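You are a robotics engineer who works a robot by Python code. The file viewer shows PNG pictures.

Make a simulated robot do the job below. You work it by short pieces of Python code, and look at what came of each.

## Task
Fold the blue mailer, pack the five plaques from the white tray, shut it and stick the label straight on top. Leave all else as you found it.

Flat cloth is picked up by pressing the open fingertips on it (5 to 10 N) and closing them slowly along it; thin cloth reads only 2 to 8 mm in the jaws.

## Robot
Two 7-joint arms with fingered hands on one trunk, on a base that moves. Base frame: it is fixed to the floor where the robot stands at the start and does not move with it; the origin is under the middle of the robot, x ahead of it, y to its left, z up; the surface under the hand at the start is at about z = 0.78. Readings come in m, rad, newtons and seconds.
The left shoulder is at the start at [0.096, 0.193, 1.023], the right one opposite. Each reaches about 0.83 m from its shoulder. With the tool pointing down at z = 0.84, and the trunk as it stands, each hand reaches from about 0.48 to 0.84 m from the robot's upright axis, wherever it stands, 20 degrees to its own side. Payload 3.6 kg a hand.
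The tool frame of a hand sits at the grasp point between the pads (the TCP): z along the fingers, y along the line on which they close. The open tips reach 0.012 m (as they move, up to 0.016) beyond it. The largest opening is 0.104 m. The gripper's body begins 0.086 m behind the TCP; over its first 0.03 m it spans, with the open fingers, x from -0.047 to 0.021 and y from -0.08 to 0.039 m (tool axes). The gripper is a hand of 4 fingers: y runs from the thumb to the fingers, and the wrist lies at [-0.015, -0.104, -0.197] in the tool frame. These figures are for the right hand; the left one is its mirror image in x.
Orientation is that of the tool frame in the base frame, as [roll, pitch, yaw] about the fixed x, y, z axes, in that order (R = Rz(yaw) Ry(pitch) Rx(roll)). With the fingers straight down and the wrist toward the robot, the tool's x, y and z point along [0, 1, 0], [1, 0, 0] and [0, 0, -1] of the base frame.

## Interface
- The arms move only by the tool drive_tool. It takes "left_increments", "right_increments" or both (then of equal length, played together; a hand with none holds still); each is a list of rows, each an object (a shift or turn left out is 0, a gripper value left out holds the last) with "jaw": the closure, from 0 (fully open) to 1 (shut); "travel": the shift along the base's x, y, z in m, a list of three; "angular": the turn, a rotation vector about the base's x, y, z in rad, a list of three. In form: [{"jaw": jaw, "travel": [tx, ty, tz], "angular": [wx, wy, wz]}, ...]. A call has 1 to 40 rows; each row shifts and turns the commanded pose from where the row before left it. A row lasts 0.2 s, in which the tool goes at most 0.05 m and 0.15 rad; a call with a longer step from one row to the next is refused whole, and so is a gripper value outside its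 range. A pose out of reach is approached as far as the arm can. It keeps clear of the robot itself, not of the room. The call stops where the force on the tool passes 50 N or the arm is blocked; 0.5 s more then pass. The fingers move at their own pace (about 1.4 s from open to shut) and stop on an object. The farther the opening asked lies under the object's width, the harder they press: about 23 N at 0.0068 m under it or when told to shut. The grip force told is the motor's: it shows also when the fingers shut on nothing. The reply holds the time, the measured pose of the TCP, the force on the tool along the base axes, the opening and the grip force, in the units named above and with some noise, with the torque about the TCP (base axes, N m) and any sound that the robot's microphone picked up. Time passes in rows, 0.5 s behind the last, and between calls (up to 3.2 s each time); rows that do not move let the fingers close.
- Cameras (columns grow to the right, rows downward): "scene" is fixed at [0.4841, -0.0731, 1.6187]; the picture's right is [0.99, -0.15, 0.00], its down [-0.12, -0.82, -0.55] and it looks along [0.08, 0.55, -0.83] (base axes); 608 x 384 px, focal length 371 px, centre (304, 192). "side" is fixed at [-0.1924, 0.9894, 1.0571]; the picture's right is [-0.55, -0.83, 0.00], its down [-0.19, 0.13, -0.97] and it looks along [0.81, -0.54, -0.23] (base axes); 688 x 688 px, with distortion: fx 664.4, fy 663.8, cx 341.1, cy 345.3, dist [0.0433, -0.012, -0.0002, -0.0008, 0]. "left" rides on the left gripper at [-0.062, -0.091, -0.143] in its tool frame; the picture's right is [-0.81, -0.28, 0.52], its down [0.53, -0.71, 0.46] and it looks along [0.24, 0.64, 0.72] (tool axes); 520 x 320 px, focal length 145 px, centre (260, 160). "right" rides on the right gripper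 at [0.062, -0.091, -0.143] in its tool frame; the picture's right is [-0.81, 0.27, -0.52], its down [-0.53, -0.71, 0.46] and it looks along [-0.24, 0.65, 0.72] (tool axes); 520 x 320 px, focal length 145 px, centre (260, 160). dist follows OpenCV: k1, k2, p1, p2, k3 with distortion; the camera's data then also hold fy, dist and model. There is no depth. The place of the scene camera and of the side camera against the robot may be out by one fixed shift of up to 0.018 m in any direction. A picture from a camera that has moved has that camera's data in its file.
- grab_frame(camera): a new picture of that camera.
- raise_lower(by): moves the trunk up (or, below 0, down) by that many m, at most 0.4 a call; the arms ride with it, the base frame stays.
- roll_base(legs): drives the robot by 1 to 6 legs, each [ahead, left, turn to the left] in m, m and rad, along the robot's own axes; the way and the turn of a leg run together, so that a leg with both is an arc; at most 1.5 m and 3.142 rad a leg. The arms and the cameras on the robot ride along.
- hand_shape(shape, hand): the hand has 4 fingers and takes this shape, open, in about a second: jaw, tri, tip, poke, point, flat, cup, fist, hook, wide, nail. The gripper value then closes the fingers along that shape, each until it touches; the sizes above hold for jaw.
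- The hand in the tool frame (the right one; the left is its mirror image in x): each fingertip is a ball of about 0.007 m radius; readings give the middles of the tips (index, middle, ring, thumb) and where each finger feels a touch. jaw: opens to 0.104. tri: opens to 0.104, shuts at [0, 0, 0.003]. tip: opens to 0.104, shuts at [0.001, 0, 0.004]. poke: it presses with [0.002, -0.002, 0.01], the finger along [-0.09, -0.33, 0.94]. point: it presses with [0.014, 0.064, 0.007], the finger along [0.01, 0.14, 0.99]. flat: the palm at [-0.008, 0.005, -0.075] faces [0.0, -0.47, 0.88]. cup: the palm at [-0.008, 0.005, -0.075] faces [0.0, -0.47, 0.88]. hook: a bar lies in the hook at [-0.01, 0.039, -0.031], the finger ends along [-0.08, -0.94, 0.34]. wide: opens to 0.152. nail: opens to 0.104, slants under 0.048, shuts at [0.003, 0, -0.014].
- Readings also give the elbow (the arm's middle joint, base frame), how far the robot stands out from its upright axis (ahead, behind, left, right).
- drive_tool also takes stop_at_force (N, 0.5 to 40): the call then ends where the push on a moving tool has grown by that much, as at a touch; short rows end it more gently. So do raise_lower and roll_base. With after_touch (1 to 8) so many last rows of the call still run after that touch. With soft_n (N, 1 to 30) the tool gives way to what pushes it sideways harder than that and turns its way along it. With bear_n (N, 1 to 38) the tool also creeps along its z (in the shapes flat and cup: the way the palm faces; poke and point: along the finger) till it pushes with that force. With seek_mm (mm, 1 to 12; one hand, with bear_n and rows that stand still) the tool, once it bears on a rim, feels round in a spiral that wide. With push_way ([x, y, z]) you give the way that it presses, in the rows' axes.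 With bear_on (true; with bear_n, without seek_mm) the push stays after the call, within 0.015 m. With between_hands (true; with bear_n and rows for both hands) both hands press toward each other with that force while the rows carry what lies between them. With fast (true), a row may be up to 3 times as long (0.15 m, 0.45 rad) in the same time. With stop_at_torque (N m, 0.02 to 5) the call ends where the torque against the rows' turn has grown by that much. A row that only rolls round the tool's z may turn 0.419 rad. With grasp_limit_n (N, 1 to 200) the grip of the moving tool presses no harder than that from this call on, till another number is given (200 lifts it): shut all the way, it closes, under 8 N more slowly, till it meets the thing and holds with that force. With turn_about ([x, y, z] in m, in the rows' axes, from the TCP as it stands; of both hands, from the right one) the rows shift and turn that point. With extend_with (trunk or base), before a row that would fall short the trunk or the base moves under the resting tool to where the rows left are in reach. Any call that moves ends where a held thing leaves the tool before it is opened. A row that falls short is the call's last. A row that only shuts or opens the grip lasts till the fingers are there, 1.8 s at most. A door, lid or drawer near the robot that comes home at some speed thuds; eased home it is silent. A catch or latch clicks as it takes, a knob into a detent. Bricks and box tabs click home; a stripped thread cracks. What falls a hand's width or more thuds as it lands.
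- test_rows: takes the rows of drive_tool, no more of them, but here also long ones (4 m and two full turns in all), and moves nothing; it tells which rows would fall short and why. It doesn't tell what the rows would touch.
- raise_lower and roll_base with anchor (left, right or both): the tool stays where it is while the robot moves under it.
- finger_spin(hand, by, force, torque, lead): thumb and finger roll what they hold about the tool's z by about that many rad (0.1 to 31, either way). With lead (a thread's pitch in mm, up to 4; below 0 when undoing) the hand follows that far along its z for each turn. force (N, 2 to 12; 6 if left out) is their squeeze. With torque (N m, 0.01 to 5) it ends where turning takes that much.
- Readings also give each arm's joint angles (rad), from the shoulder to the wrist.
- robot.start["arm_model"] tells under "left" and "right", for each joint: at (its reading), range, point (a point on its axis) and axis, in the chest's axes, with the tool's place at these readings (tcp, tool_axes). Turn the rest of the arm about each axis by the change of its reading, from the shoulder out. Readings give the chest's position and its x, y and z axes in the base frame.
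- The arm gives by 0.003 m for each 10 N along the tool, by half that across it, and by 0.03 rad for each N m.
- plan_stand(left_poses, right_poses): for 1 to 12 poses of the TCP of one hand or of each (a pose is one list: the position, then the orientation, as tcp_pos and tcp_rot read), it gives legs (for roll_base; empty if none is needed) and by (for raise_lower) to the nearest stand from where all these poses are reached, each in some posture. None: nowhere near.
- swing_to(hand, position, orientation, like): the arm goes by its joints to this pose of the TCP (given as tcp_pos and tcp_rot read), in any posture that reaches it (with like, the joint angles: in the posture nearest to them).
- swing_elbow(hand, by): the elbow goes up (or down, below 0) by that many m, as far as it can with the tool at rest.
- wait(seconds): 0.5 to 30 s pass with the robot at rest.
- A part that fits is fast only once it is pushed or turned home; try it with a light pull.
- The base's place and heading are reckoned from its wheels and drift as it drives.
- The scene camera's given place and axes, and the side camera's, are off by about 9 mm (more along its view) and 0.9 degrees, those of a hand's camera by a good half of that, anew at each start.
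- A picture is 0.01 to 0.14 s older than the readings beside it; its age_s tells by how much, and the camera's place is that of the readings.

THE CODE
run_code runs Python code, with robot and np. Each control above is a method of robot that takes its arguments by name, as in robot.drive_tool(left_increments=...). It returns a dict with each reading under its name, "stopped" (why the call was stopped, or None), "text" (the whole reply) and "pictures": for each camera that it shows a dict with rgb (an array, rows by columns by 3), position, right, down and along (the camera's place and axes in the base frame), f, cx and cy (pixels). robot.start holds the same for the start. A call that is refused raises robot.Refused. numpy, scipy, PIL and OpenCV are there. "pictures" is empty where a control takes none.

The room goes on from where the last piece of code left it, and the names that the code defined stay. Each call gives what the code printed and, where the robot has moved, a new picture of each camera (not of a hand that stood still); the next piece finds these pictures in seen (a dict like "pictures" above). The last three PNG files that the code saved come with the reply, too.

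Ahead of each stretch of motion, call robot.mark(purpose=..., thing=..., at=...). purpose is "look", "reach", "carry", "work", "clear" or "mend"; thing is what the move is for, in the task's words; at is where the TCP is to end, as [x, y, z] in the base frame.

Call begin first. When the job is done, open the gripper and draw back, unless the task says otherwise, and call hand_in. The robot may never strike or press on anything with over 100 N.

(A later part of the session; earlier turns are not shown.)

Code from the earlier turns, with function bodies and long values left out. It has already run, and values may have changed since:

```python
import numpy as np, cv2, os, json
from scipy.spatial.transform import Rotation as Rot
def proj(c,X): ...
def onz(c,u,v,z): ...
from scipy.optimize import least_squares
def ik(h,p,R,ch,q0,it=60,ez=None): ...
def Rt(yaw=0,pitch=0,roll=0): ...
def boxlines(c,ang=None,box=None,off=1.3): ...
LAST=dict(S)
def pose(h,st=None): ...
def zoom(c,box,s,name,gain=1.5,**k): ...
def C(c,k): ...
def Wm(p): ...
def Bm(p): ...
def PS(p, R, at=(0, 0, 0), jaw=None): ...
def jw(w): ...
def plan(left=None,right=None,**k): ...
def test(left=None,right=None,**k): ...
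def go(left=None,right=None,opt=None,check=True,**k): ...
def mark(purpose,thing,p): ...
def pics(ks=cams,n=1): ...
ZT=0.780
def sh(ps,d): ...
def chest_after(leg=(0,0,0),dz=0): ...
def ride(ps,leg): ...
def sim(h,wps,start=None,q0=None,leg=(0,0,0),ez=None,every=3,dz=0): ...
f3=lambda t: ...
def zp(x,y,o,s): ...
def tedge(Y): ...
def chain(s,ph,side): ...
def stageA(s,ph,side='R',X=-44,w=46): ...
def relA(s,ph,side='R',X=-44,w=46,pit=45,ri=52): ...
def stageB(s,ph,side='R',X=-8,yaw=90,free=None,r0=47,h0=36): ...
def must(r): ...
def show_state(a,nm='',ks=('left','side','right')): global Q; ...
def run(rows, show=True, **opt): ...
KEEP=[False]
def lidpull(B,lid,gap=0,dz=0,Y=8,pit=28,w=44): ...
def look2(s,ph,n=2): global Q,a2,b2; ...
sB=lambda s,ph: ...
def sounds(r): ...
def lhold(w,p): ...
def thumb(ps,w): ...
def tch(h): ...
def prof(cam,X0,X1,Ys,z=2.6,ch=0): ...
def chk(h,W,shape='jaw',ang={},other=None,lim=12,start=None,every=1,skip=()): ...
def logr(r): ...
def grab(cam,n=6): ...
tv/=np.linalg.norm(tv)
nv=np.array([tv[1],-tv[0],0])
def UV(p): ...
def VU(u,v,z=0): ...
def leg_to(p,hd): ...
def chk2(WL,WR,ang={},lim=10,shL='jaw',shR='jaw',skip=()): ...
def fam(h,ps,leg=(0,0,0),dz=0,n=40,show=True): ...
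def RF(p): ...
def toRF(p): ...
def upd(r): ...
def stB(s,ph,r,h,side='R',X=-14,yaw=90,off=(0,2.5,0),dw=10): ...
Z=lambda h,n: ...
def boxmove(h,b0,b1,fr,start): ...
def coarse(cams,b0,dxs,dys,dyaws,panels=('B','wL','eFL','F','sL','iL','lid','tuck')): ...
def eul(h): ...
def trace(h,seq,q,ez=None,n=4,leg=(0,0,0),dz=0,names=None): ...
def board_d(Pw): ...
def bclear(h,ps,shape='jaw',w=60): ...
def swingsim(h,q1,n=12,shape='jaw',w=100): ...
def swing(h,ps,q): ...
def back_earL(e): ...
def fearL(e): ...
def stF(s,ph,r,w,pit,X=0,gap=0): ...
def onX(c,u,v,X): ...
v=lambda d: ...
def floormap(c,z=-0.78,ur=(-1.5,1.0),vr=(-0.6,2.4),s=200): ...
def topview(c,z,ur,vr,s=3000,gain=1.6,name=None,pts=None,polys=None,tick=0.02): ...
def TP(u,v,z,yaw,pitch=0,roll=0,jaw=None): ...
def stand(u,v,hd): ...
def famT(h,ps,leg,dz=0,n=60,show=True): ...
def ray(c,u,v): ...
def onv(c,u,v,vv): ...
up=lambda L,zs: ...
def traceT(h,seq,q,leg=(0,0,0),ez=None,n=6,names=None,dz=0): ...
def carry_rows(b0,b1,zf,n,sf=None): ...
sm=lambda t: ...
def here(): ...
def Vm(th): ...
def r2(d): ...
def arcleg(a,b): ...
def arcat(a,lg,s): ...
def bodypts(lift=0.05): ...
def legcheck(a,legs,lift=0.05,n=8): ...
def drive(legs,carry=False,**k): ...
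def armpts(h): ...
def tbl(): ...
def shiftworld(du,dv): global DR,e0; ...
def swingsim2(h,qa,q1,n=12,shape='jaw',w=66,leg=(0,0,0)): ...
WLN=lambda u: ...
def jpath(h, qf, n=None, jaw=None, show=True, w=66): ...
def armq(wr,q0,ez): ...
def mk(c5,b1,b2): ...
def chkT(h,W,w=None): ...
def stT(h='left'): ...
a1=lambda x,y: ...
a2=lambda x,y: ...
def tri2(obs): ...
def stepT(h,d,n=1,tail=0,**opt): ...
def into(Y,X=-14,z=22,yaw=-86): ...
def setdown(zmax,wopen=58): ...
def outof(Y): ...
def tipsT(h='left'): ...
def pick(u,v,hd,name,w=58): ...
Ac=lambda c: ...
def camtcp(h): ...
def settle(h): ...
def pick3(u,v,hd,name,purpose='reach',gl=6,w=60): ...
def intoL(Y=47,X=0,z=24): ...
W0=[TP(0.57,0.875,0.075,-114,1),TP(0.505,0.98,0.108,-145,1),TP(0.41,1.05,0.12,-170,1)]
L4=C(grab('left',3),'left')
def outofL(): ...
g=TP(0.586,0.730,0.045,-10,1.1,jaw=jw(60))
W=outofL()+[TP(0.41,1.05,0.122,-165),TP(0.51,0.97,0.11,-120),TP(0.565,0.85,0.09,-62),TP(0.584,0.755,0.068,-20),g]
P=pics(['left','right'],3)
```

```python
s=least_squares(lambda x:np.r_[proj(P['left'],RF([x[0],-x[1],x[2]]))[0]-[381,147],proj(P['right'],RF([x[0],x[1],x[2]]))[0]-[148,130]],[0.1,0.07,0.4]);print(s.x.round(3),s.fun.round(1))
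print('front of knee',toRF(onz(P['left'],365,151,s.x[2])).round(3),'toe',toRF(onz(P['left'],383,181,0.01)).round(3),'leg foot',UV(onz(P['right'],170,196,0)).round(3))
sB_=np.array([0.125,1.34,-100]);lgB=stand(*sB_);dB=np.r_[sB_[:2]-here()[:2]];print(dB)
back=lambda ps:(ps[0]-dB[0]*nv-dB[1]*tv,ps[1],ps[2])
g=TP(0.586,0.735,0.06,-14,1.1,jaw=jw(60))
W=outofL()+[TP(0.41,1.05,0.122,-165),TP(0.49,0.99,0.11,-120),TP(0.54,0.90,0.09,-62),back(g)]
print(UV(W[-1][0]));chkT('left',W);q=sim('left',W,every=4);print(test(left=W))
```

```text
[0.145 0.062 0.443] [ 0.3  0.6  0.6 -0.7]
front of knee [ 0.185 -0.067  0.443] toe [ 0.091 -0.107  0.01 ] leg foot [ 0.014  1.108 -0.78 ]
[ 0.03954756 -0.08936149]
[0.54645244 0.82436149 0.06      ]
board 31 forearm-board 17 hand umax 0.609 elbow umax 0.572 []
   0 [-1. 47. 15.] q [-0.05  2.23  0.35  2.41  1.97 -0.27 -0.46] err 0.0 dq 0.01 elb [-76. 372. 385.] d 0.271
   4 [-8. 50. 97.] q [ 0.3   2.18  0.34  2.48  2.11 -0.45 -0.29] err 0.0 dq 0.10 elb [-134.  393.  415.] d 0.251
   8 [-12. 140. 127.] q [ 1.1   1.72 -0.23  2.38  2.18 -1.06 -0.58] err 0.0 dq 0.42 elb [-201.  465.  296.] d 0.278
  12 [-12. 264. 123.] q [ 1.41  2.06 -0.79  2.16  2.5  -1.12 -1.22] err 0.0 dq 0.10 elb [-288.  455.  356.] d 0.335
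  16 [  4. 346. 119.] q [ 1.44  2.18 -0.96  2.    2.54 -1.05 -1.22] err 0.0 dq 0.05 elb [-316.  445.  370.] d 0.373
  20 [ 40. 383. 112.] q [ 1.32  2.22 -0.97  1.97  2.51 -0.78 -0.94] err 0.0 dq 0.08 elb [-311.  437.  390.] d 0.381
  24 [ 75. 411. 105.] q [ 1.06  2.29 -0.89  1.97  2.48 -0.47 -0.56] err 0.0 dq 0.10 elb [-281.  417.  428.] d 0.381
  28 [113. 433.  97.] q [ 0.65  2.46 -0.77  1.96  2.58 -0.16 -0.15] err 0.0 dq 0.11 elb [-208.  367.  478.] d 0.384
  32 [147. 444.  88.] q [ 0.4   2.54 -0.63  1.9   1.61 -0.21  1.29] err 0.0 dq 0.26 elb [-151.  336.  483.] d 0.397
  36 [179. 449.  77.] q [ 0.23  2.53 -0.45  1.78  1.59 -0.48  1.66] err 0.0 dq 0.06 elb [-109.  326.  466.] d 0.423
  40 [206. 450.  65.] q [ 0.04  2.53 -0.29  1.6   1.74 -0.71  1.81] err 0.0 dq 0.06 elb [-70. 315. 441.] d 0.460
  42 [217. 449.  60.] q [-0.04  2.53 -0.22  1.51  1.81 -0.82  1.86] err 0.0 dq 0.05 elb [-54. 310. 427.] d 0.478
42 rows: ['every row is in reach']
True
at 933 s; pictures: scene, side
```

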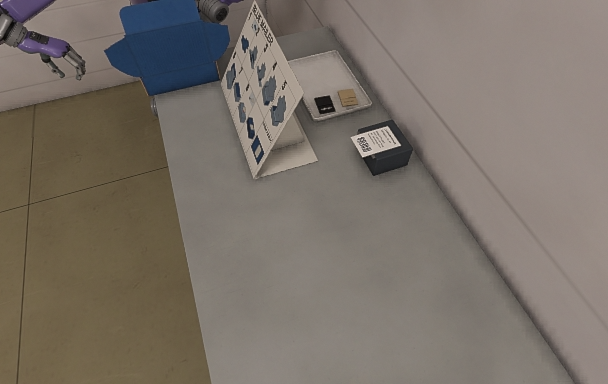

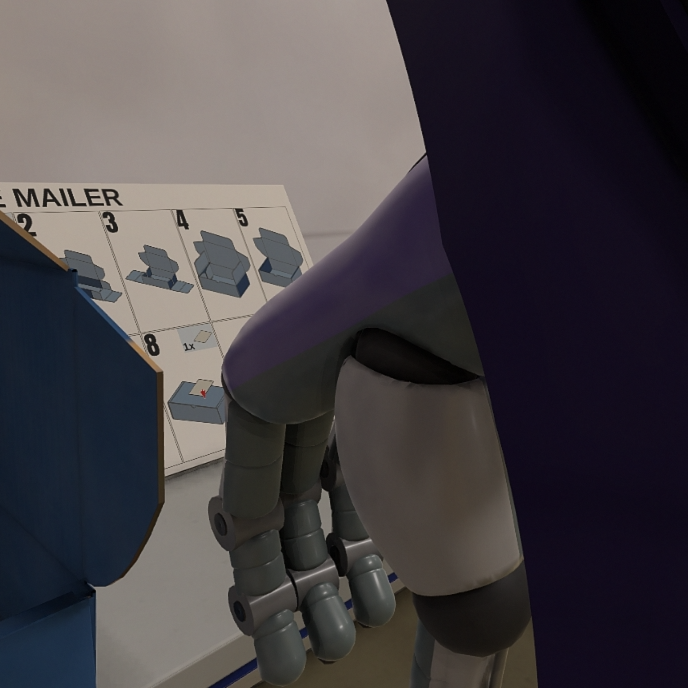

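```python
W=outofL()+[TP(0.41,1.05,0.122,-175),TP(0.505,0.97,0.11,-168),TP(0.53,0.87,0.10,-135),TP(0.555,0.82,0.085,-70),back(g)]
chkT('left',W);q=sim('left',W,every=5)
print('with a lower elbow from the middle on')
q0,e,pts=ik('left',W[5][0],W[5][1],chest_after(),[1.6,1.95,-0.95,1.9,2.3,-1.2,-1.2],ez=ZT+0.23);print(q0.round(2),UV(pts[3]).round(2))
W2=[TP(0.50,0.98,0.11,-135),TP(0.545,0.89,0.09,-70),back(g)]
q=sim('left',W2,start=W[5][:2],q0=q0,every=5)
```

```text
board 31 forearm-board 24 hand umax 0.666 elbow umax 0.572 []
   0 [-1. 47. 15.] q [-0.05  2.23  0.35  2.41  1.97 -0.27 -0.46] err 0.0 dq 0.01 elb [-76. 372. 385.] d 0.271
   5 [ -9.  60. 113.] q [ 0.37  2.1   0.35  2.47  2.16 -0.56 -0.34] err 0.0 dq 0.11 elb [-148.  408.  402.] d 0.254
  10 [-12. 199. 124.] q [ 1.3   1.92 -0.57  2.27  2.41 -1.08 -1.01] err 0.0 dq 0.18 elb [-248.  462.  335.] d 0.307
  15 [ 10. 351. 119.] q [ 1.4   2.01 -0.86  1.85  2.51 -1.33 -1.46] err 0.0 dq 0.13 elb [-277.  459.  343.] d 0.409
  20 [123. 423. 105.] q [ 1.26  1.64 -0.52  1.33  2.2  -1.45 -1.2 ] err 0.0 dq 0.11 elb [-192.  466.  268.] d 0.509
  25 [187. 439.  97.] q [ 1.29  1.54 -0.46  1.32  1.88 -1.23 -0.66] err 0.0 dq 0.11 elb [-174.  462.  245.] d 0.510
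  30 [215. 454.  91.] q [ 1.28  1.54 -0.49  1.45  1.51 -1.08  0.03] err 0.0 dq 0.15 elb [-175.  462.  246.] d 0.488
  35 [221. 457.  83.] q [ 1.32  1.47 -0.5   1.56  1.08 -1.25  0.71] err 0.0 dq 0.12 elb [-162.  457.  230.] d 0.467
  40 [221. 456.  73.] q [ 1.41  1.33 -0.53  1.59  0.78 -1.57  1.14] err 0.0 dq 0.07 elb [-132.  442.  201.] d 0.463
  45 [218. 450.  62.] q [ 1.49  1.18 -0.57  1.52  0.6  -1.83  1.41] err 0.0 dq 0.05 elb [-100.  419.  180.] d 0.475
  46 [217. 449.  60.] q [ 1.51  1.16 -0.58  1.51  0.58 -1.87  1.46] err 0.0 dq 0.04 elb [-94. 415. 177.] d 0.478
with a lower elbow from the middle on
[ 2.5   1.88 -1.55  2.    2.21 -1.59 -1.07] [0.57 1.31 0.23]
   0 [ -8. 312. 122.] q [ 2.5   1.88 -1.55  2.    2.21 -1.59 -1.07] err 0.0 dq 0.00 elb [-272.  474.  230.] d 0.373
   5 [ 30. 368. 116.] q [ 2.48  1.9  -1.54  1.85  2.1  -1.49 -0.94] err 0.0 dq 0.04 elb [-279.  474.  230.] d 0.408
  10 [ 73. 411. 108.] q [ 2.44  1.9  -1.54  1.79  1.91 -1.29 -0.6 ] err 0.0 dq 0.09 elb [-281.  474.  232.] d 0.422
  15 [116. 436.  99.] q [ 2.37  1.86 -1.53  1.82  1.57 -1.12  0.  ] err 0.0 dq 0.14 elb [-270.  474.  240.] d 0.414
  20 [155. 448.  89.] q [ 2.31  1.73 -1.54  1.84  1.17 -1.2   0.73] err 0.0 dq 0.14 elb [-230.  473.  247.] d 0.411
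  25 [188. 451.  76.] q [ 2.27  1.53 -1.57  1.74  0.96 -1.44  1.28] err 0.0 dq 0.09 elb [-168.  460.  251.] d 0.432
  30 [213. 450.  62.] q [ 2.25  1.33 -1.59  1.55  0.92 -1.64  1.63] err 0.0 dq 0.06 elb [-111.  435.  252.] d 0.470
  31 [217. 449.  60.] q [ 2.24  1.3  -1.59  1.51  0.92 -1.67  1.68] err 0.0 dq 0.05 elb [-101.  429.  251.] d 0.478
at 933 s; pictures: none, as the robot has not moved
```

```python
g=TP(0.586,0.735,0.06,-14,1.1,jaw=jw(60))
W=outofL()+[TP(0.41,1.055,0.122,-175),TP(0.503,0.97,0.11,-168),TP(0.53,0.87,0.10,-133),TP(0.557,0.825,0.085,-70),sh(back(g),[0,4,0])]
mark('reach','tan plaque',g)
assert test(left=W);r=must(go(left=W,check=False,w=0.125));stT()
e=UV(LAST['left_elbow']);print('elbow after step',e[:2]+dB)
if e[0]+dB[0]<0.605 and e[0]>0.40:
    r=drive([arcleg(here(),sB_)]);settle('left');stT()
    L11=C(grab('left',6),'left')
    topview(L11,0.0125,(0.43,0.67),(0.63,0.85),s=4200,gain=1.3,name='/tmp/z2.png',pts=tipsT());
```

```text
47 rows: ['every row is in reach']
  !! left off its command by [ 3.   1.9 -1.8]
t 943.2 stopped: None
   left [220.2 454.8  58.2] F [0.3 0.5 0.1] w 0.0602 ff 0.0 touch [] 
   right [  73.3 -298.1  139.7] F [-0.5 -0.1  0.4] w 0.0354 ff 0.0 touch [] 
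left [0.5523 0.8213 0.0582] [-14.   -0.8   0. ] q [1.499, 1.148, -0.545, 1.485, 0.559, -1.868, 1.424] elb [0.51  1.135 0.172] w 0.0602 ff 0.0 F [ 0.5 -0.2  0.1]
  tips [[0.5857, 0.803, 0.0544], [0.5909, 0.8209, 0.0547], [0.5508, 0.8475, 0.1137], [0.5161, 0.8302, 0.0546]] touch []
elbow after step [0.54910132 1.04592497]
t 946.9 stopped in leg 1: the robot was blocked (the scanner: something stands in the base's way); the commanded pose is now the measured one [  0.11    1.383 -99.939] ["stopped in leg 1: the robot was blocked (the scanner: something stands in the base's way); the commanded pose is now the measured one"]
   left [268.9 478.1  58.5] F [ 0.5 -0.3 -0.6] w 0.0602 ff 0.0
   right [ 122.8 -276.2  140.9] F [-0.4 -0.6  0.1] w 0.0354 ff 0.0
settle left [-1.6 -0.2  1.7] vs cmd [-1.6 -0.2  1.7]
left [0.5756 0.7726 0.0585] [-13.9  -0.8   0. ] q [1.499, 1.148, -0.545, 1.485, 0.559, -1.866, 1.424] elb [0.533 1.084 0.172] w 0.0602 ff 0.0 F [-0.2 -0.5 -0.6]
  tips [[0.609, 0.7543, 0.0547], [0.6142, 0.7722, 0.055], [0.5741, 0.7987, 0.114], [0.5394, 0.7815, 0.0549]] touch []
at 947 s; pictures: scene, right, left, side, z2.png
```

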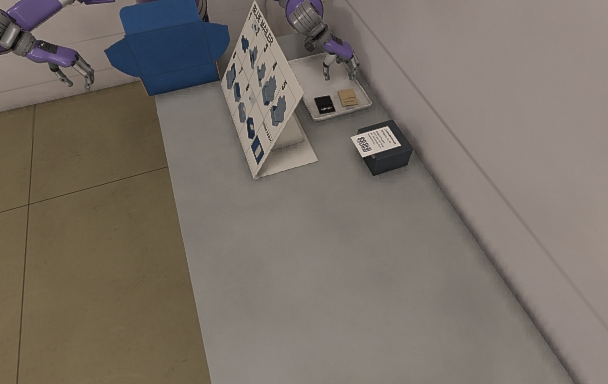

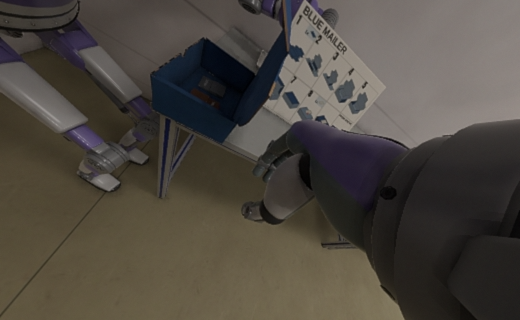

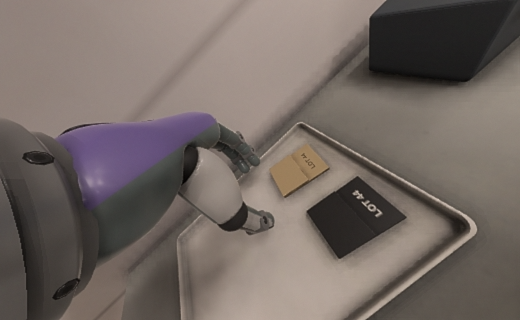

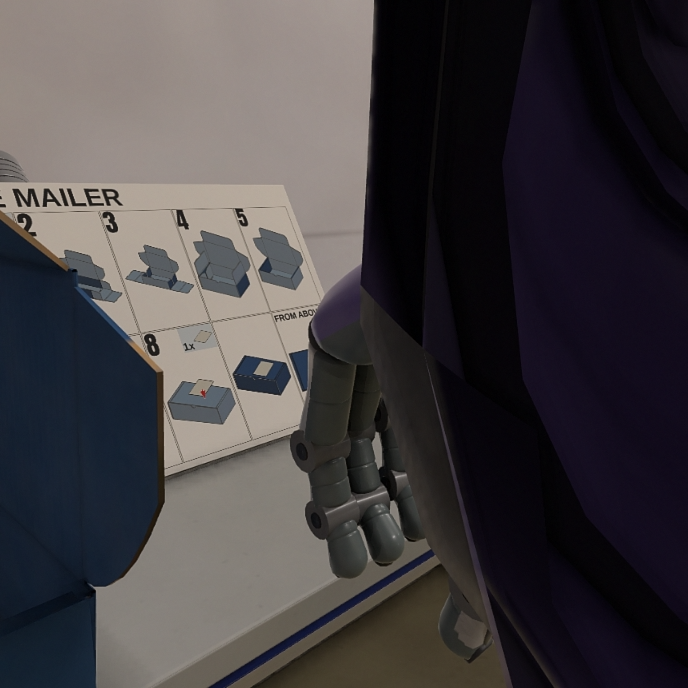

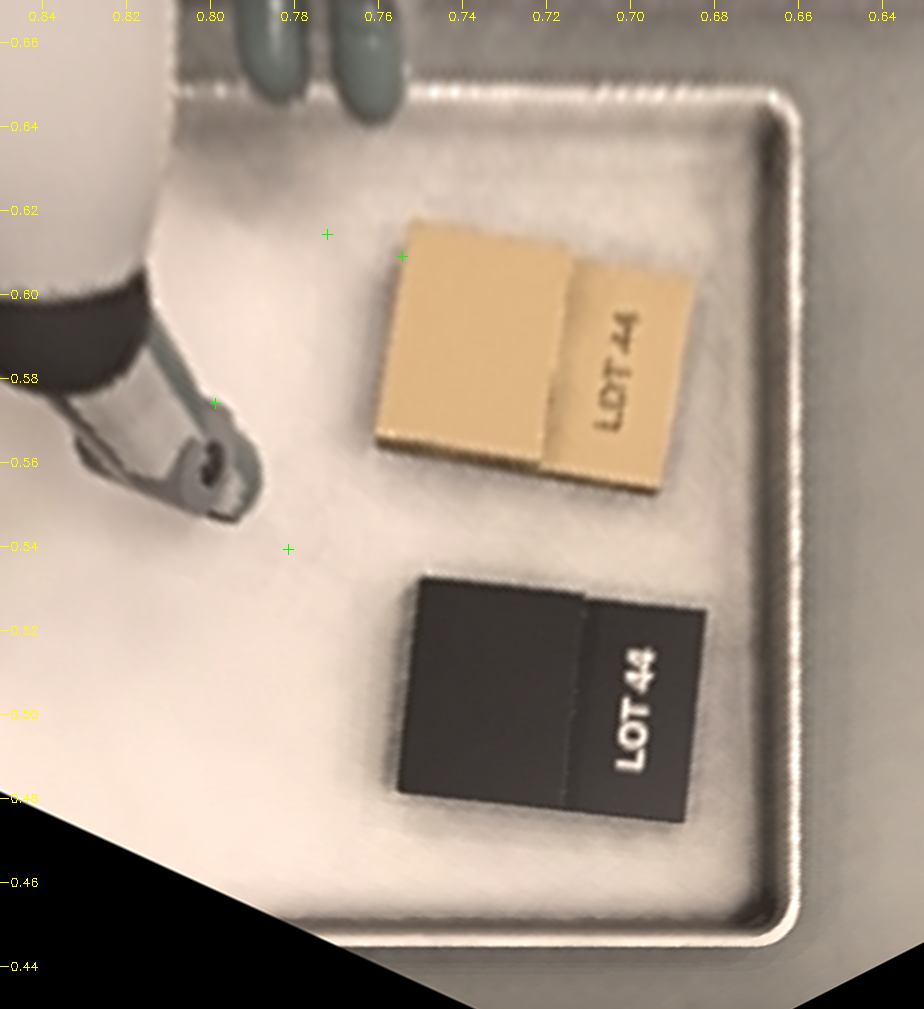

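```python
print(LAST['stops so far'])
g=TP(0.588,0.733,0.030,-9.5,1.1,jaw=jw(59))
W=[TP(0.586,0.742,0.048,-10.5,1.1,jaw=jw(59)),g];chkT('left',W);sim('left',W,every=10)
mark('reach','tan plaque',TP(0.588,0.733,0.015,-9.5))
r=must(go(left=W,v=0.016));settle('left');stT()
L12=C(grab('left',4),'left')
topview(L12,0.0125,(0.50,0.67),(0.65,0.82),s=4500,gain=1.3,name='/tmp/z2.png',pts=tipsT());
```

```text
2, the hardest at 56 N
board 59 forearm-board 43 hand umax 0.644 elbow umax 0.548 []
   0 [269. 477.  60.] q [ 1.51  1.15 -0.55  1.48  0.56 -1.87  1.42] err 0.0 dq 0.01 elb [-42. 435. 172.] d 0.483
   2 [309. 490.  30.] q [ 1.62  0.99 -0.61  1.19  0.42 -1.77  1.39] err 0.0 dq 0.11 elb [ -6. 403. 162.] d 0.530
5 rows: ['every row is in reach']
t 948.2 stopped: None
   left [306.8 491.5  28.1] F [ 0.1  0.2 -0.3] w 0.0602 ff 0.0 touch [] 
   right [ 122.9 -276.4  140.9] F [-0.5 -0.4  0. ] w 0.0354 ff 0.1 touch [] 
settle left [-0.4 -2.7  1.2] vs cmd [ 0.3 -0.8 -0.8]
left [0.589  0.7347 0.0281] [-9.7 -1.1  0.1] q [1.609, 0.995, -0.607, 1.187, 0.417, -1.768, 1.389] elb [0.503 1.049 0.159] w 0.0602 ff 0.0 F [ 0.2 -0.1 -0.3]
  tips [[0.6237, 0.7189, 0.0245], [0.6276, 0.7371, 0.0248], [0.5852, 0.7605, 0.0836], [0.5522, 0.7408, 0.0244]] touch []
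at 948 s; pictures: scene, left, side, z2.png
```

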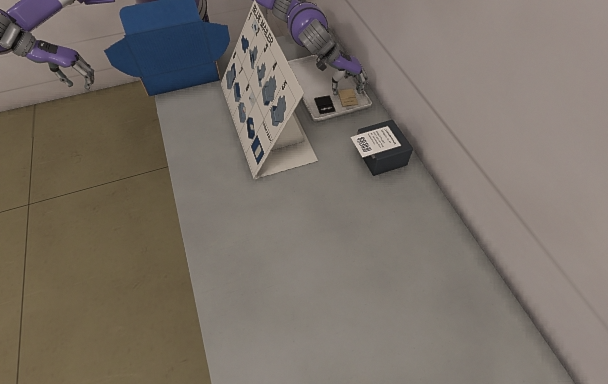

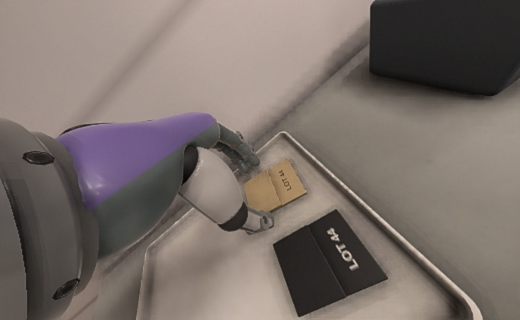

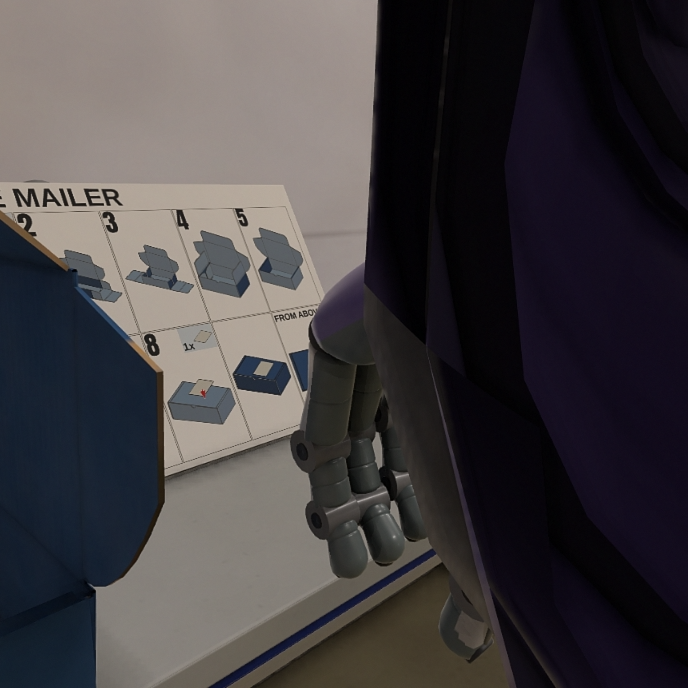

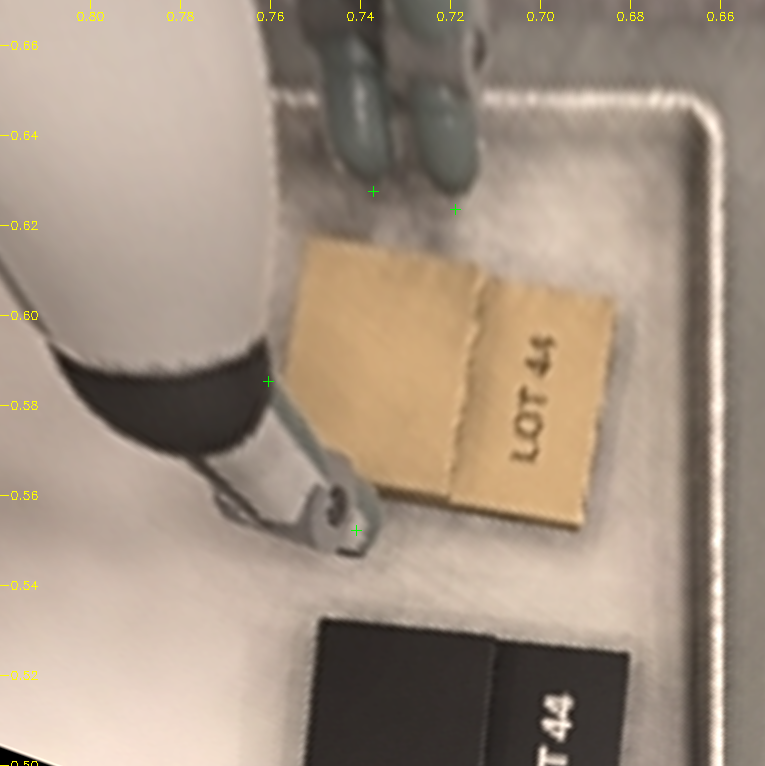

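```python
L13=pick3(0.5875,0.7325,-9.3,'tan plaque',w=59)
```

```text
>> ["stopped in row 5 (left hand): the force on the tool changed by as much as was asked; the commanded pose now lies on the row's line, as far along as the tool got"]
stopped in row 5 (left hand): the force on the tool changed by as much as was asked; the commanded pose now lies on the row's line, as far along as the tool got
left [0.5884 0.7332 0.0169] [-9.1 -1.  -0.1] q [1.583, 0.986, -0.602, 1.18, 0.414, -1.751, 1.412] elb [0.5   1.05  0.155] w 0.0599 ff 0.1 F [ 0.4 -0.7  0.5]
  tips [[0.6232, 0.7179, 0.0132], [0.6269, 0.7361, 0.0135], [0.5845, 0.7593, 0.0723], [0.5516, 0.739, 0.0132]] touch [None, None, None, [0.547, 0.7362, 0.0041]]
left [0.5882 0.7333 0.0168] [-9.1 -0.8 -0.1] q [1.583, 0.986, -0.599, 1.178, 0.417, -1.751, 1.41] elb [0.5   1.05  0.155] w 0.0461 ff 6.2 F [-0.26  0.01  3.59]
  tips [[0.615, 0.7204, 0.0135], [0.6169, 0.7364, 0.0133], [0.584, 0.7594, 0.0776], [0.554, 0.7381, 0.0131]] touch [[0.6112, 0.72, 0.0133], [0.6121, 0.7379, 0.0133], None, [0.5554, 0.7374, 0.0094]]
None
left [0.5886 0.7322 0.038 ] [-9.  -1.1 -0.3] q [1.625, 0.99, -0.595, 1.19, 0.407, -1.791, 1.382] elb [0.501 1.045 0.162] w 0.0459 ff 6.1 F [-1.1  0.2 -0.7]
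  tips [[0.6155, 0.7193, 0.0349], [0.6181, 0.735, 0.0345], [0.5864, 0.7576, 0.103], [0.5545, 0.737, 0.0341]] touch [[0.6114, 0.7194, 0.0344], [0.613, 0.7361, 0.034], None, [0.5603, 0.7359, 0.0342]]
at 953 s; pictures: scene, left, side, z1.png
```

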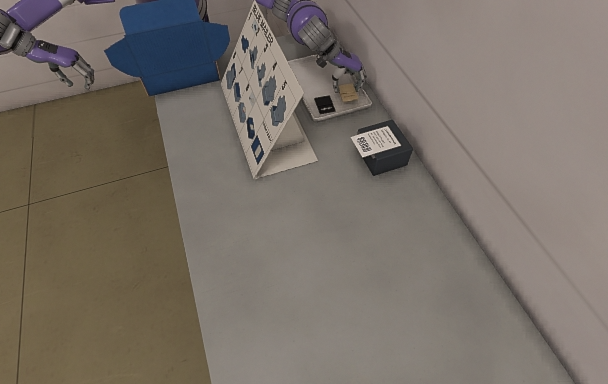

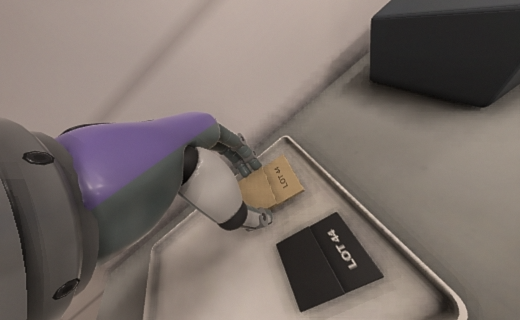

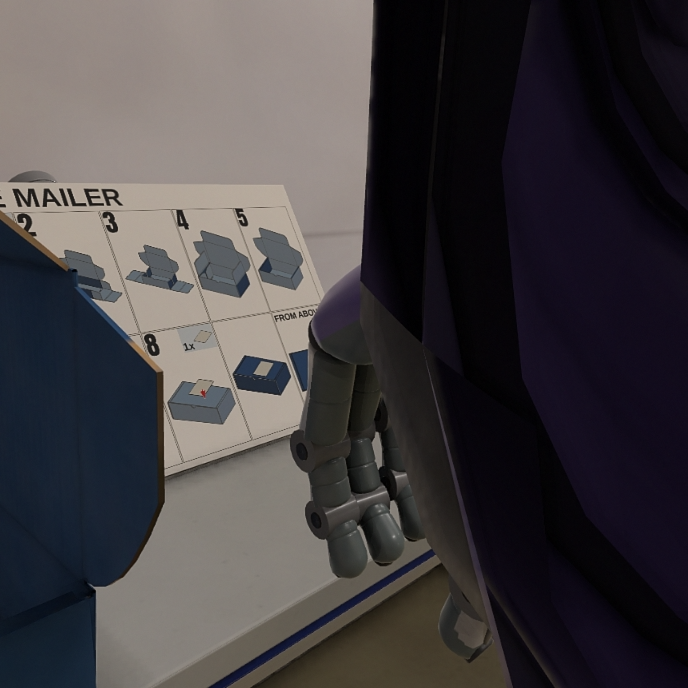

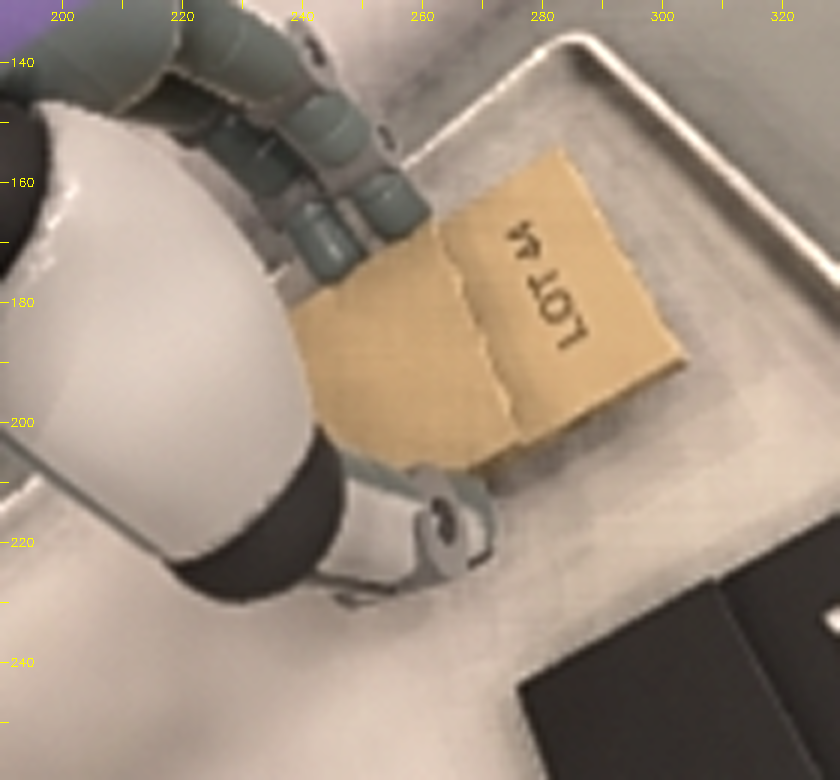

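```python
pb=TP(0.5055,0.727,0.016,-186,1.1)
print(robot.plan_stand(left_poses=[[*map(float,pb[0]),*map(float,Rot.from_matrix(pb[1]).as_euler('xyz'))]])['text'])
mark('carry','tan plaque',Wm([4,47,25]))
r=drive([arcleg(here(),np.array([0.088,1.432,-100]))]);assert not r['stopped'] and r['left_gripper_width']>0.04;settle('left')
W0=[TP(0.565,0.80,0.072,-35,1),TP(0.55,0.845,0.088,-90,1),TP(0.525,0.89,0.10,-140,1),TP(0.50,0.98,0.11,-168,1),TP(0.41,1.055,0.12,-175,1)]
W=W0+intoL(X=4,z=34);chkT('left',W,w=48);q=sim('left',W,every=5);assert test(left=W,v=0.026,w=0.10)
```

```text
legs: [[0.075, 0.225, 0.0]]
by: 0.0
t 954.7 None [   0.086    1.433 -100.283] []
   left [258.9 468.7  39.8] F [ 0.3 -0.4  0. ] w 0.0459 ff 6.4
   right [  73.9 -296.8  140.7] F [ 0.1 -0.2  0.2] w 0.0354 ff 0.1
settle left [-0.6 -2.9 -0.1] vs cmd [-0.6 -2.9 -0.1]
board 43 forearm-board 21 hand umax 0.666 elbow umax 0.573 []
   0 [262. 468.  40.] q [ 1.64  0.98 -0.6   1.18  0.4  -1.79  1.38] err 0.0 dq 0.01 elb [-51. 378. 164.] d 0.531
   5 [247. 468.  67.] q [ 1.52  1.16 -0.53  1.41  0.59 -1.67  1.16] err 0.0 dq 0.05 elb [-92. 416. 177.] d 0.496
  10 [228. 465.  79.] q [ 1.33  1.38 -0.45  1.56  0.91 -1.39  0.88] err 0.0 dq 0.07 elb [-146.  450.  208.] d 0.469
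  15 [205. 456.  86.] q [ 1.16  1.65 -0.49  1.59  1.4  -0.98  0.41] err 0.0 dq 0.13 elb [-192.  466.  269.] d 0.463
  20 [183. 445.  92.] q [ 1.24  1.7  -0.6   1.48  1.92 -0.96 -0.39] err 0.0 dq 0.15 elb [-203.  468.  280.] d 0.483
  25 [153. 428. 100.] q [ 1.31  1.62 -0.56  1.34  2.12 -1.3  -0.98] err 0.0 dq 0.10 elb [-189.  466.  261.] d 0.507
  30 [ 59. 401. 110.] q [ 1.33  1.84 -0.75  1.53  2.44 -1.45 -1.47] err 0.0 dq 0.08 elb [-234.  468.  309.] d 0.473
  35 [-16. 272. 122.] q [ 1.41  2.06 -0.8   2.13  2.53 -1.19 -1.31] err 0.0 dq 0.09 elb [-286.  456.  352.] d 0.343
  40 [-11. 129. 128.] q [ 0.87  1.75 -0.    2.39  2.19 -1.01 -0.54] err 0.0 dq 0.31 elb [-194.  462.  307.] d 0.274
  45 [-7. 47. 68.] q [ 0.2   2.21  0.33  2.48  2.   -0.36 -0.26] err 0.4 dq 0.09 elb [-115.  384.  410.] d 0.250
  47 [ 4. 47. 34.] q [-0.01  2.18  0.42  2.4   2.01 -0.38 -0.46] err 0.0 dq 0.12 elb [-87. 384. 378.] d 0.273
55 rows: ['every row is in reach']
at 955 s; pictures: scene, right, left, side
```

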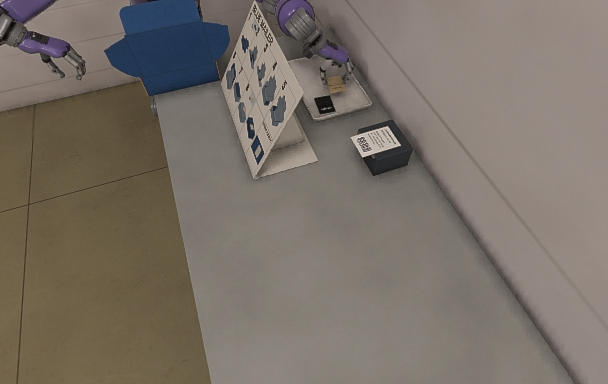

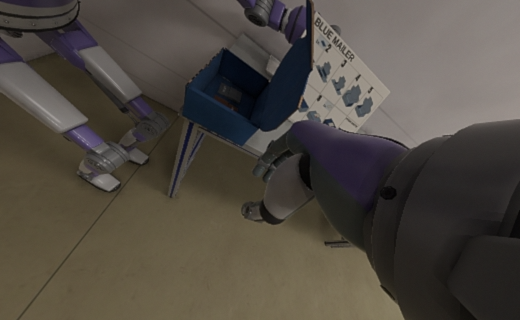

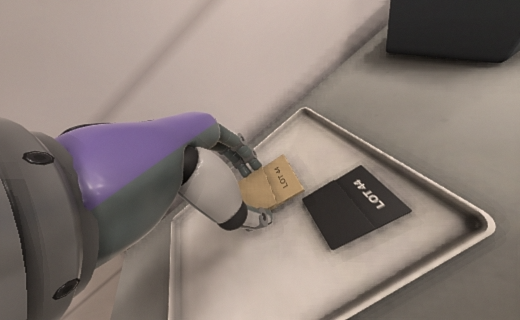

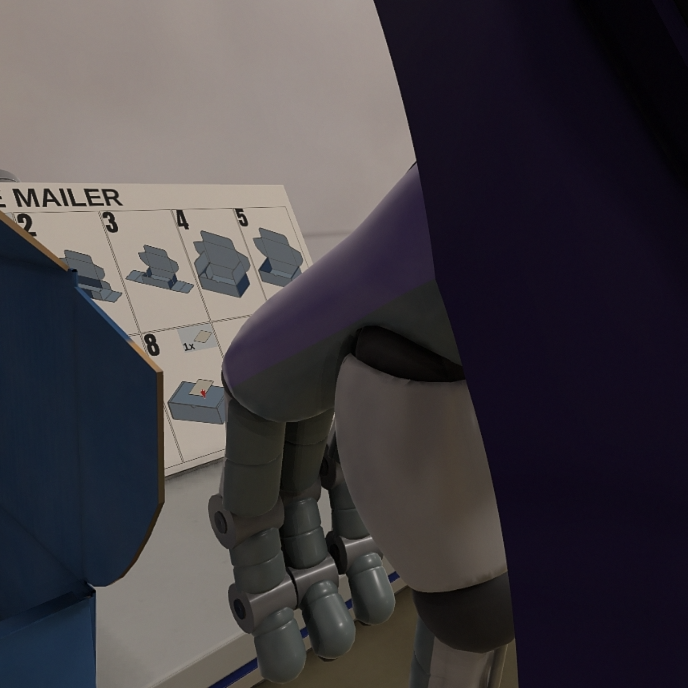

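```python
mark('carry','tan plaque',sh(W[-1],[0,0,-9]))
r=must(go(left=W,check=False,v=0.028,w=0.11));stT();print(Bm(LAST['left_elbow']).round());settle('left')
setdown(19.5,60)
L4=C(grab('left',3),'left');zoom(L4,(190,100,380,270),5,'/tmp/z1.png',2.2,lines=boxlines(L4))
settle('left')
```

```text
!! left off its command by [-3.6  0.  -1.7]
t 965.7 stopped: None
   left [ 2.7 49.1 33.4] F [-0.3  0.4  0.6] w 0.0455 ff 5.9 touch [0, 1, 3] 
   right [  74.1 -296.8  140.4] F [ 0.5  0.6 -1.3] w 0.0354 ff 0.1 touch [] 
left [0.1466 1.0388 0.0334] [-175.3   -0.9    0.1] q [1.244, 1.07, -0.534, 2.402, 1.536, -1.312, -0.232] elb [0.502 1.145 0.126] w 0.0455 ff 5.9 F [0.3 0.4 0.6]
  tips [[0.1175, 1.0449, 0.0301], [0.1179, 1.0273, 0.0286], [0.1532, 1.0149, 0.0986], [0.1799, 1.0395, 0.0304]] touch [[0.122, 1.0462, 0.0298], [0.1232, 1.0278, 0.0292], None, [0.1743, 1.0392, 0.0304]]
[-104.  405.  126.]
settle left [-1.   1.6 -1.6] vs cmd [ 0.9  3.3 -2.2]
  >> ["stopped in row 5 (left hand): the force on the tool changed by as much as was asked; the commanded pose now lies on the row's line, as far along as the tool got"]
down stopped in row 5 (left hand): the force on the tool changed by as much as was asked; the commanded pose now lies on the row's line, as far along as the tool got [ 1.9 49.  24.4] [ 0.6 -0.4 -0.2]
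open 0.0591 []
settle left [0.6 2.  0. ] vs cmd [0.6 2.  0. ]
at 969 s; pictures: scene, left, side, z1.png
```

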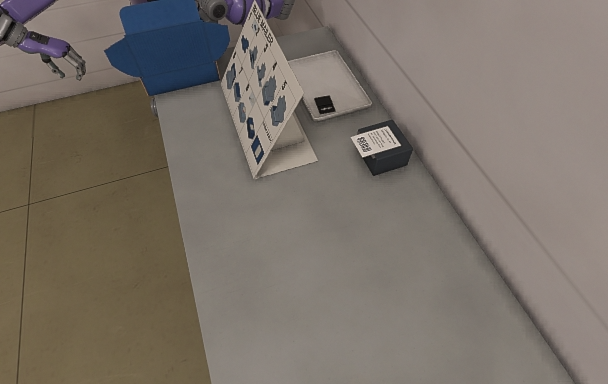

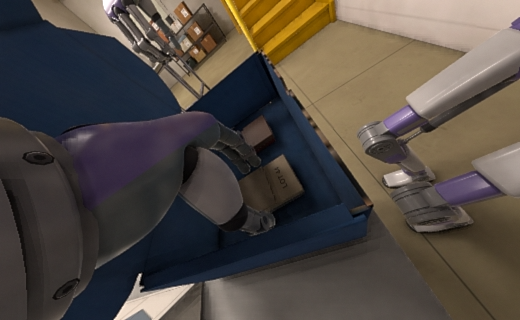

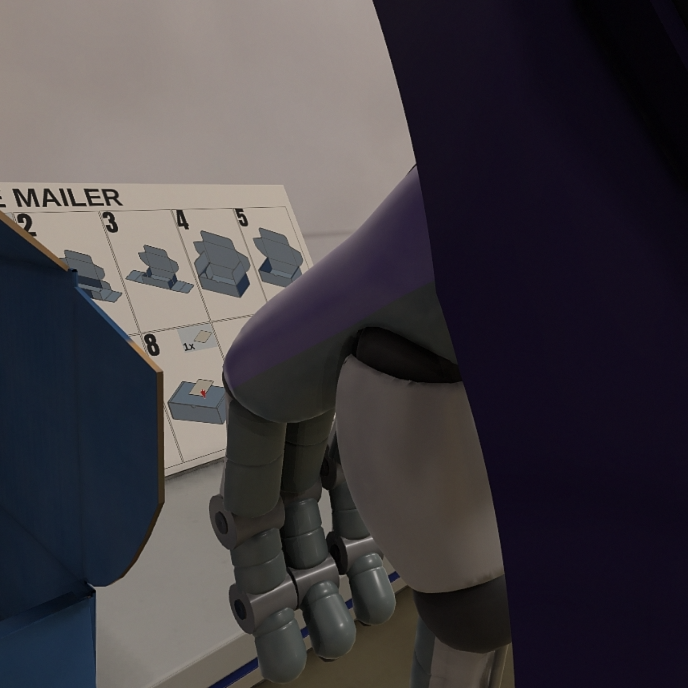

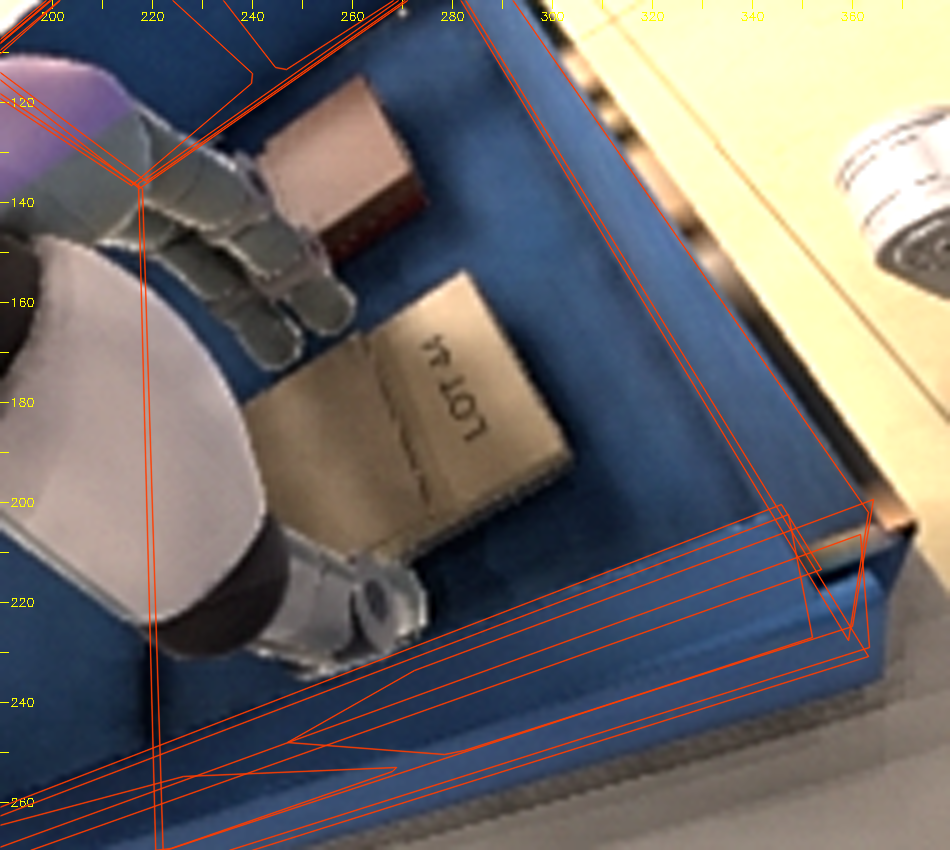

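```python
sC=np.array([0.195,1.405,-128]);lgC=stand(*sC)
park=TP(0.503,0.865,0.075,-177,1.1,jaw=jw(60))
W=outofL()+[TP(0.41,1.055,0.122,-175),TP(0.498,0.97,0.105,-174),park]
chkT('left',W);q=sim('left',W,every=6);print(test(left=W))
a0=here();lg=arcleg(a0,sC)
for s in(0.33,0.66,1):
    q,e,pts=ik('left',park[0],park[1],chest_after(stand(*arcat(a0,lg,s))),q);print(s,q.round(2),'%.4f'%e,UV(pts[3]).round(3),UV(pts[1]).round(3))
traceT('left',[park,TP(0.5046,0.745,0.05,-184,1.1),TP(0.5046,0.728,0.015,-186,1.1)],q,lgC)
print(UV(ride(pose('right'),lgC)[0]))
```

```text
board 48 forearm-board 55 hand umax 0.660 elbow umax 0.573 [([0.0, 50.0, 24.0], ['th-tL 7', 'th-iL 7'])]
   0 [ 0. 50. 24.] q [ 1.21  1.07 -0.54  2.41  1.51 -1.29 -0.24] err 0.0 dq 0.00 elb [-109.  406.  123.] d 0.270
   6 [-11. 105. 128.] q [ 1.31  1.3  -0.24  2.42  1.9  -1.37 -0.19] err 0.0 dq 0.17 elb [-133.  442.  192.] d 0.266
  12 [-15. 300. 122.] q [ 0.42  1.11  0.89  2.06  2.03 -1.95 -0.8 ] err 0.0 dq 0.15 elb [-220.  449.  126.] d 0.360
  18 [108. 408.  95.] q [ 0.27  1.66  0.4   1.27  2.3  -1.62 -1.54] err 0.0 dq 0.20 elb [-170.  460.  274.] d 0.518
  21 [177. 405.  75.] q [-0.31  2.03  0.46  0.85  2.77 -1.56 -1.88] err 0.0 dq 0.17 elb [-80. 408. 312.] d 0.571
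21 rows: ['every row is in reach']
True
0.33 [ 0.37  1.64  0.25  1.13  2.3  -1.6  -1.6 ] 0.0000 [0.556 1.14  0.265] [0.274 1.275 0.246]
0.66 [ 1.15  1.97 -0.96  1.33  2.7  -1.37 -1.78] 0.0000 [0.561 1.132 0.34 ] [0.284 1.244 0.246]
1 [ 1.42  2.18 -1.33  1.49  2.76 -1.29 -1.82] 0.0000 [0.568 1.127 0.362] [0.289 1.21  0.246]
0        [0.5  0.87 0.07] [ 1.42  2.18 -1.33  1.49  2.76 -1.29 -1.82] err 0 elb [0.57 1.13 0.36] umax 0.61 d 0.480 dmin 0.480 board 51
1        [0.5  0.75 0.05] [ 1.29  1.58 -0.67  0.69  2.22 -1.75 -1.81] err 0 elb [0.52 1.   0.25] umax 0.61 d 0.585 dmin 0.497 board 47
2        [0.5  0.73 0.02] [ 1.76  1.31 -0.68  0.25  1.69 -1.9  -2.02] err 0 elb [0.46 0.95 0.22] umax 0.61 d 0.603 dmin 0.587 board 28
[-0.27398882  1.12529871  0.14038239]
at 969 s; pictures: scene, side
```

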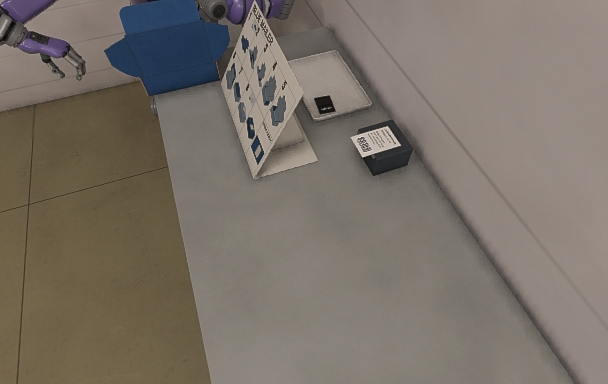

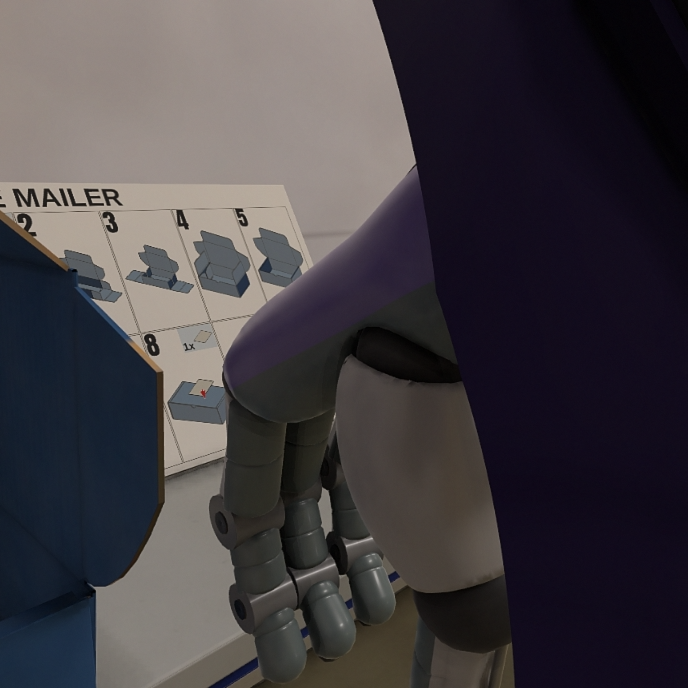

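```python
sC=np.array([0.236,1.395,-135]);lgC=stand(*sC)
park=TP(0.503,0.865,0.075,-177,1.1,jaw=jw(60))
W=[sh(pose('left'),[-1,-2,16])]+intoL(Y=45)[::-1][1:]+[TP(0.41,1.055,0.122,-175),TP(0.498,0.97,0.105,-174),park]
q=sim('left',W,every=60);a0=here();lg=arcleg(a0,sC);print(lg)
for s in(0.25,0.5,0.75,1):
    q,e,pts=ik('left',park[0],park[1],chest_after(stand(*arcat(a0,lg,s))),q);print(s,q.round(2),'%.4f'%e,UV(pts[3]).round(3),UV(pts[1]).round(3))
traceT('left',[park,TP(0.5046,0.745,0.05,-182,1.1),TP(0.5046,0.728,0.015,-184,1.1)],q,lgC)
mark('reach','black plaque',TP(0.5046,0.728,0.015,-184))
r=must(go(left=W));stT()
r=drive([arcleg(here(),sC)],anchor='left');settle('left');stT()
```

```text
0 [ 0. 50. 24.] q [ 1.21  1.07 -0.54  2.41  1.51 -1.29 -0.24] err 0.0 dq 0.00 elb [-109.  406.  123.] d 0.270
  21 [177. 405.  75.] q [-0.31  2.03  0.47  0.85  2.77 -1.56 -1.88] err 0.0 dq 0.17 elb [-80. 408. 312.] d 0.571
[-0.036525663550889244, 0.15306944042302836, -0.6059303024713019]
0.25 [ 0.28  1.69  0.27  1.12  2.38 -1.57 -1.62] 0.0000 [0.557 1.14  0.277] [0.277 1.279 0.246]
0.5 [ 0.11  1.28  1.    1.32  1.89 -1.84 -1.34] 0.0000 [0.572 1.128 0.18 ] [0.291 1.251 0.246]
0.75 [-0.15  1.07  1.38  1.49  1.85 -1.9  -1.25] 0.0000 [0.583 1.119 0.155] [0.301 1.221 0.246]
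1 [-0.34  0.86  1.6   1.63  1.89 -1.9  -1.2 ] 0.0000 [0.593 1.116 0.146] [0.305 1.19  0.246]
0        [0.5  0.87 0.07] [-0.34  0.86  1.6   1.63  1.89 -1.9  -1.2 ] err 0 elb [0.59 1.12 0.15] umax 0.61 d 0.454 dmin 0.454 board 51
1        [0.5  0.75 0.05] [-0.28  1.28  1.29  0.99  1.9  -1.81 -1.56] err 0 elb [0.56 1.01 0.2 ] umax 0.61 d 0.556 dmin 0.470 board 48
2        [0.5  0.73 0.02] [-0.25  1.37  1.05  0.81  2.03 -1.72 -1.73] err 0 elb [0.54 0.99 0.21] umax 0.61 d 0.574 dmin 0.559 board 41
21 rows: ['every row is in reach']
t 973.7 stopped: None
   left [174.  402.8  74.6] F [-0.5  0.6  0. ] w 0.0595 ff 0.0 touch [] 
   right [  73.9 -296.6  140.7] F [-0.2 -0.1  0.5] w 0.0354 ff 0.1 touch [] 
left [0.5003 0.8675 0.0746] [-176.8   -1.4   -0.1] q [1.712, 1.143, -0.522, 0.878, 1.724, -1.943, -1.555] elb [0.509 1.119 0.201] w 0.0595 ff 0.0 F [0.5 0.6 0. ]
  tips [[0.4623, 0.8743, 0.0715], [0.4641, 0.8569, 0.0711], [0.5102, 0.8428, 0.1297], [0.5371, 0.8706, 0.0707]] touch []
t 979.3 None [   0.236    1.395 -134.718] []
   left [173.7 405.9  75. ] F [ 0.5 -0.1  0.5] w 0.0595 ff 0.0
   right [-132.5 -358.3  140.9] F [ 0.3 -0.2 -0.3] w 0.0354 ff 0.1
settle left [-1.4  1.9 -0.2] vs cmd [-1.4  1.9 -0.2]
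left [0.5034 0.8678 0.075 ] [-176.8   -1.4    0. ] q [1.431, 2.351, -1.47, 1.644, 2.847, -1.192, -1.866] elb [0.581 1.12  0.388] w 0.0595 ff 0.0 F [ 0.  -0.5  0.5]
  tips [[0.4654, 0.8746, 0.0719], [0.4672, 0.8572, 0.0715], [0.5133, 0.8432, 0.1302], [0.5402, 0.8709, 0.0711]] touch []
at 979 s; pictures: scene, right, left, side
```

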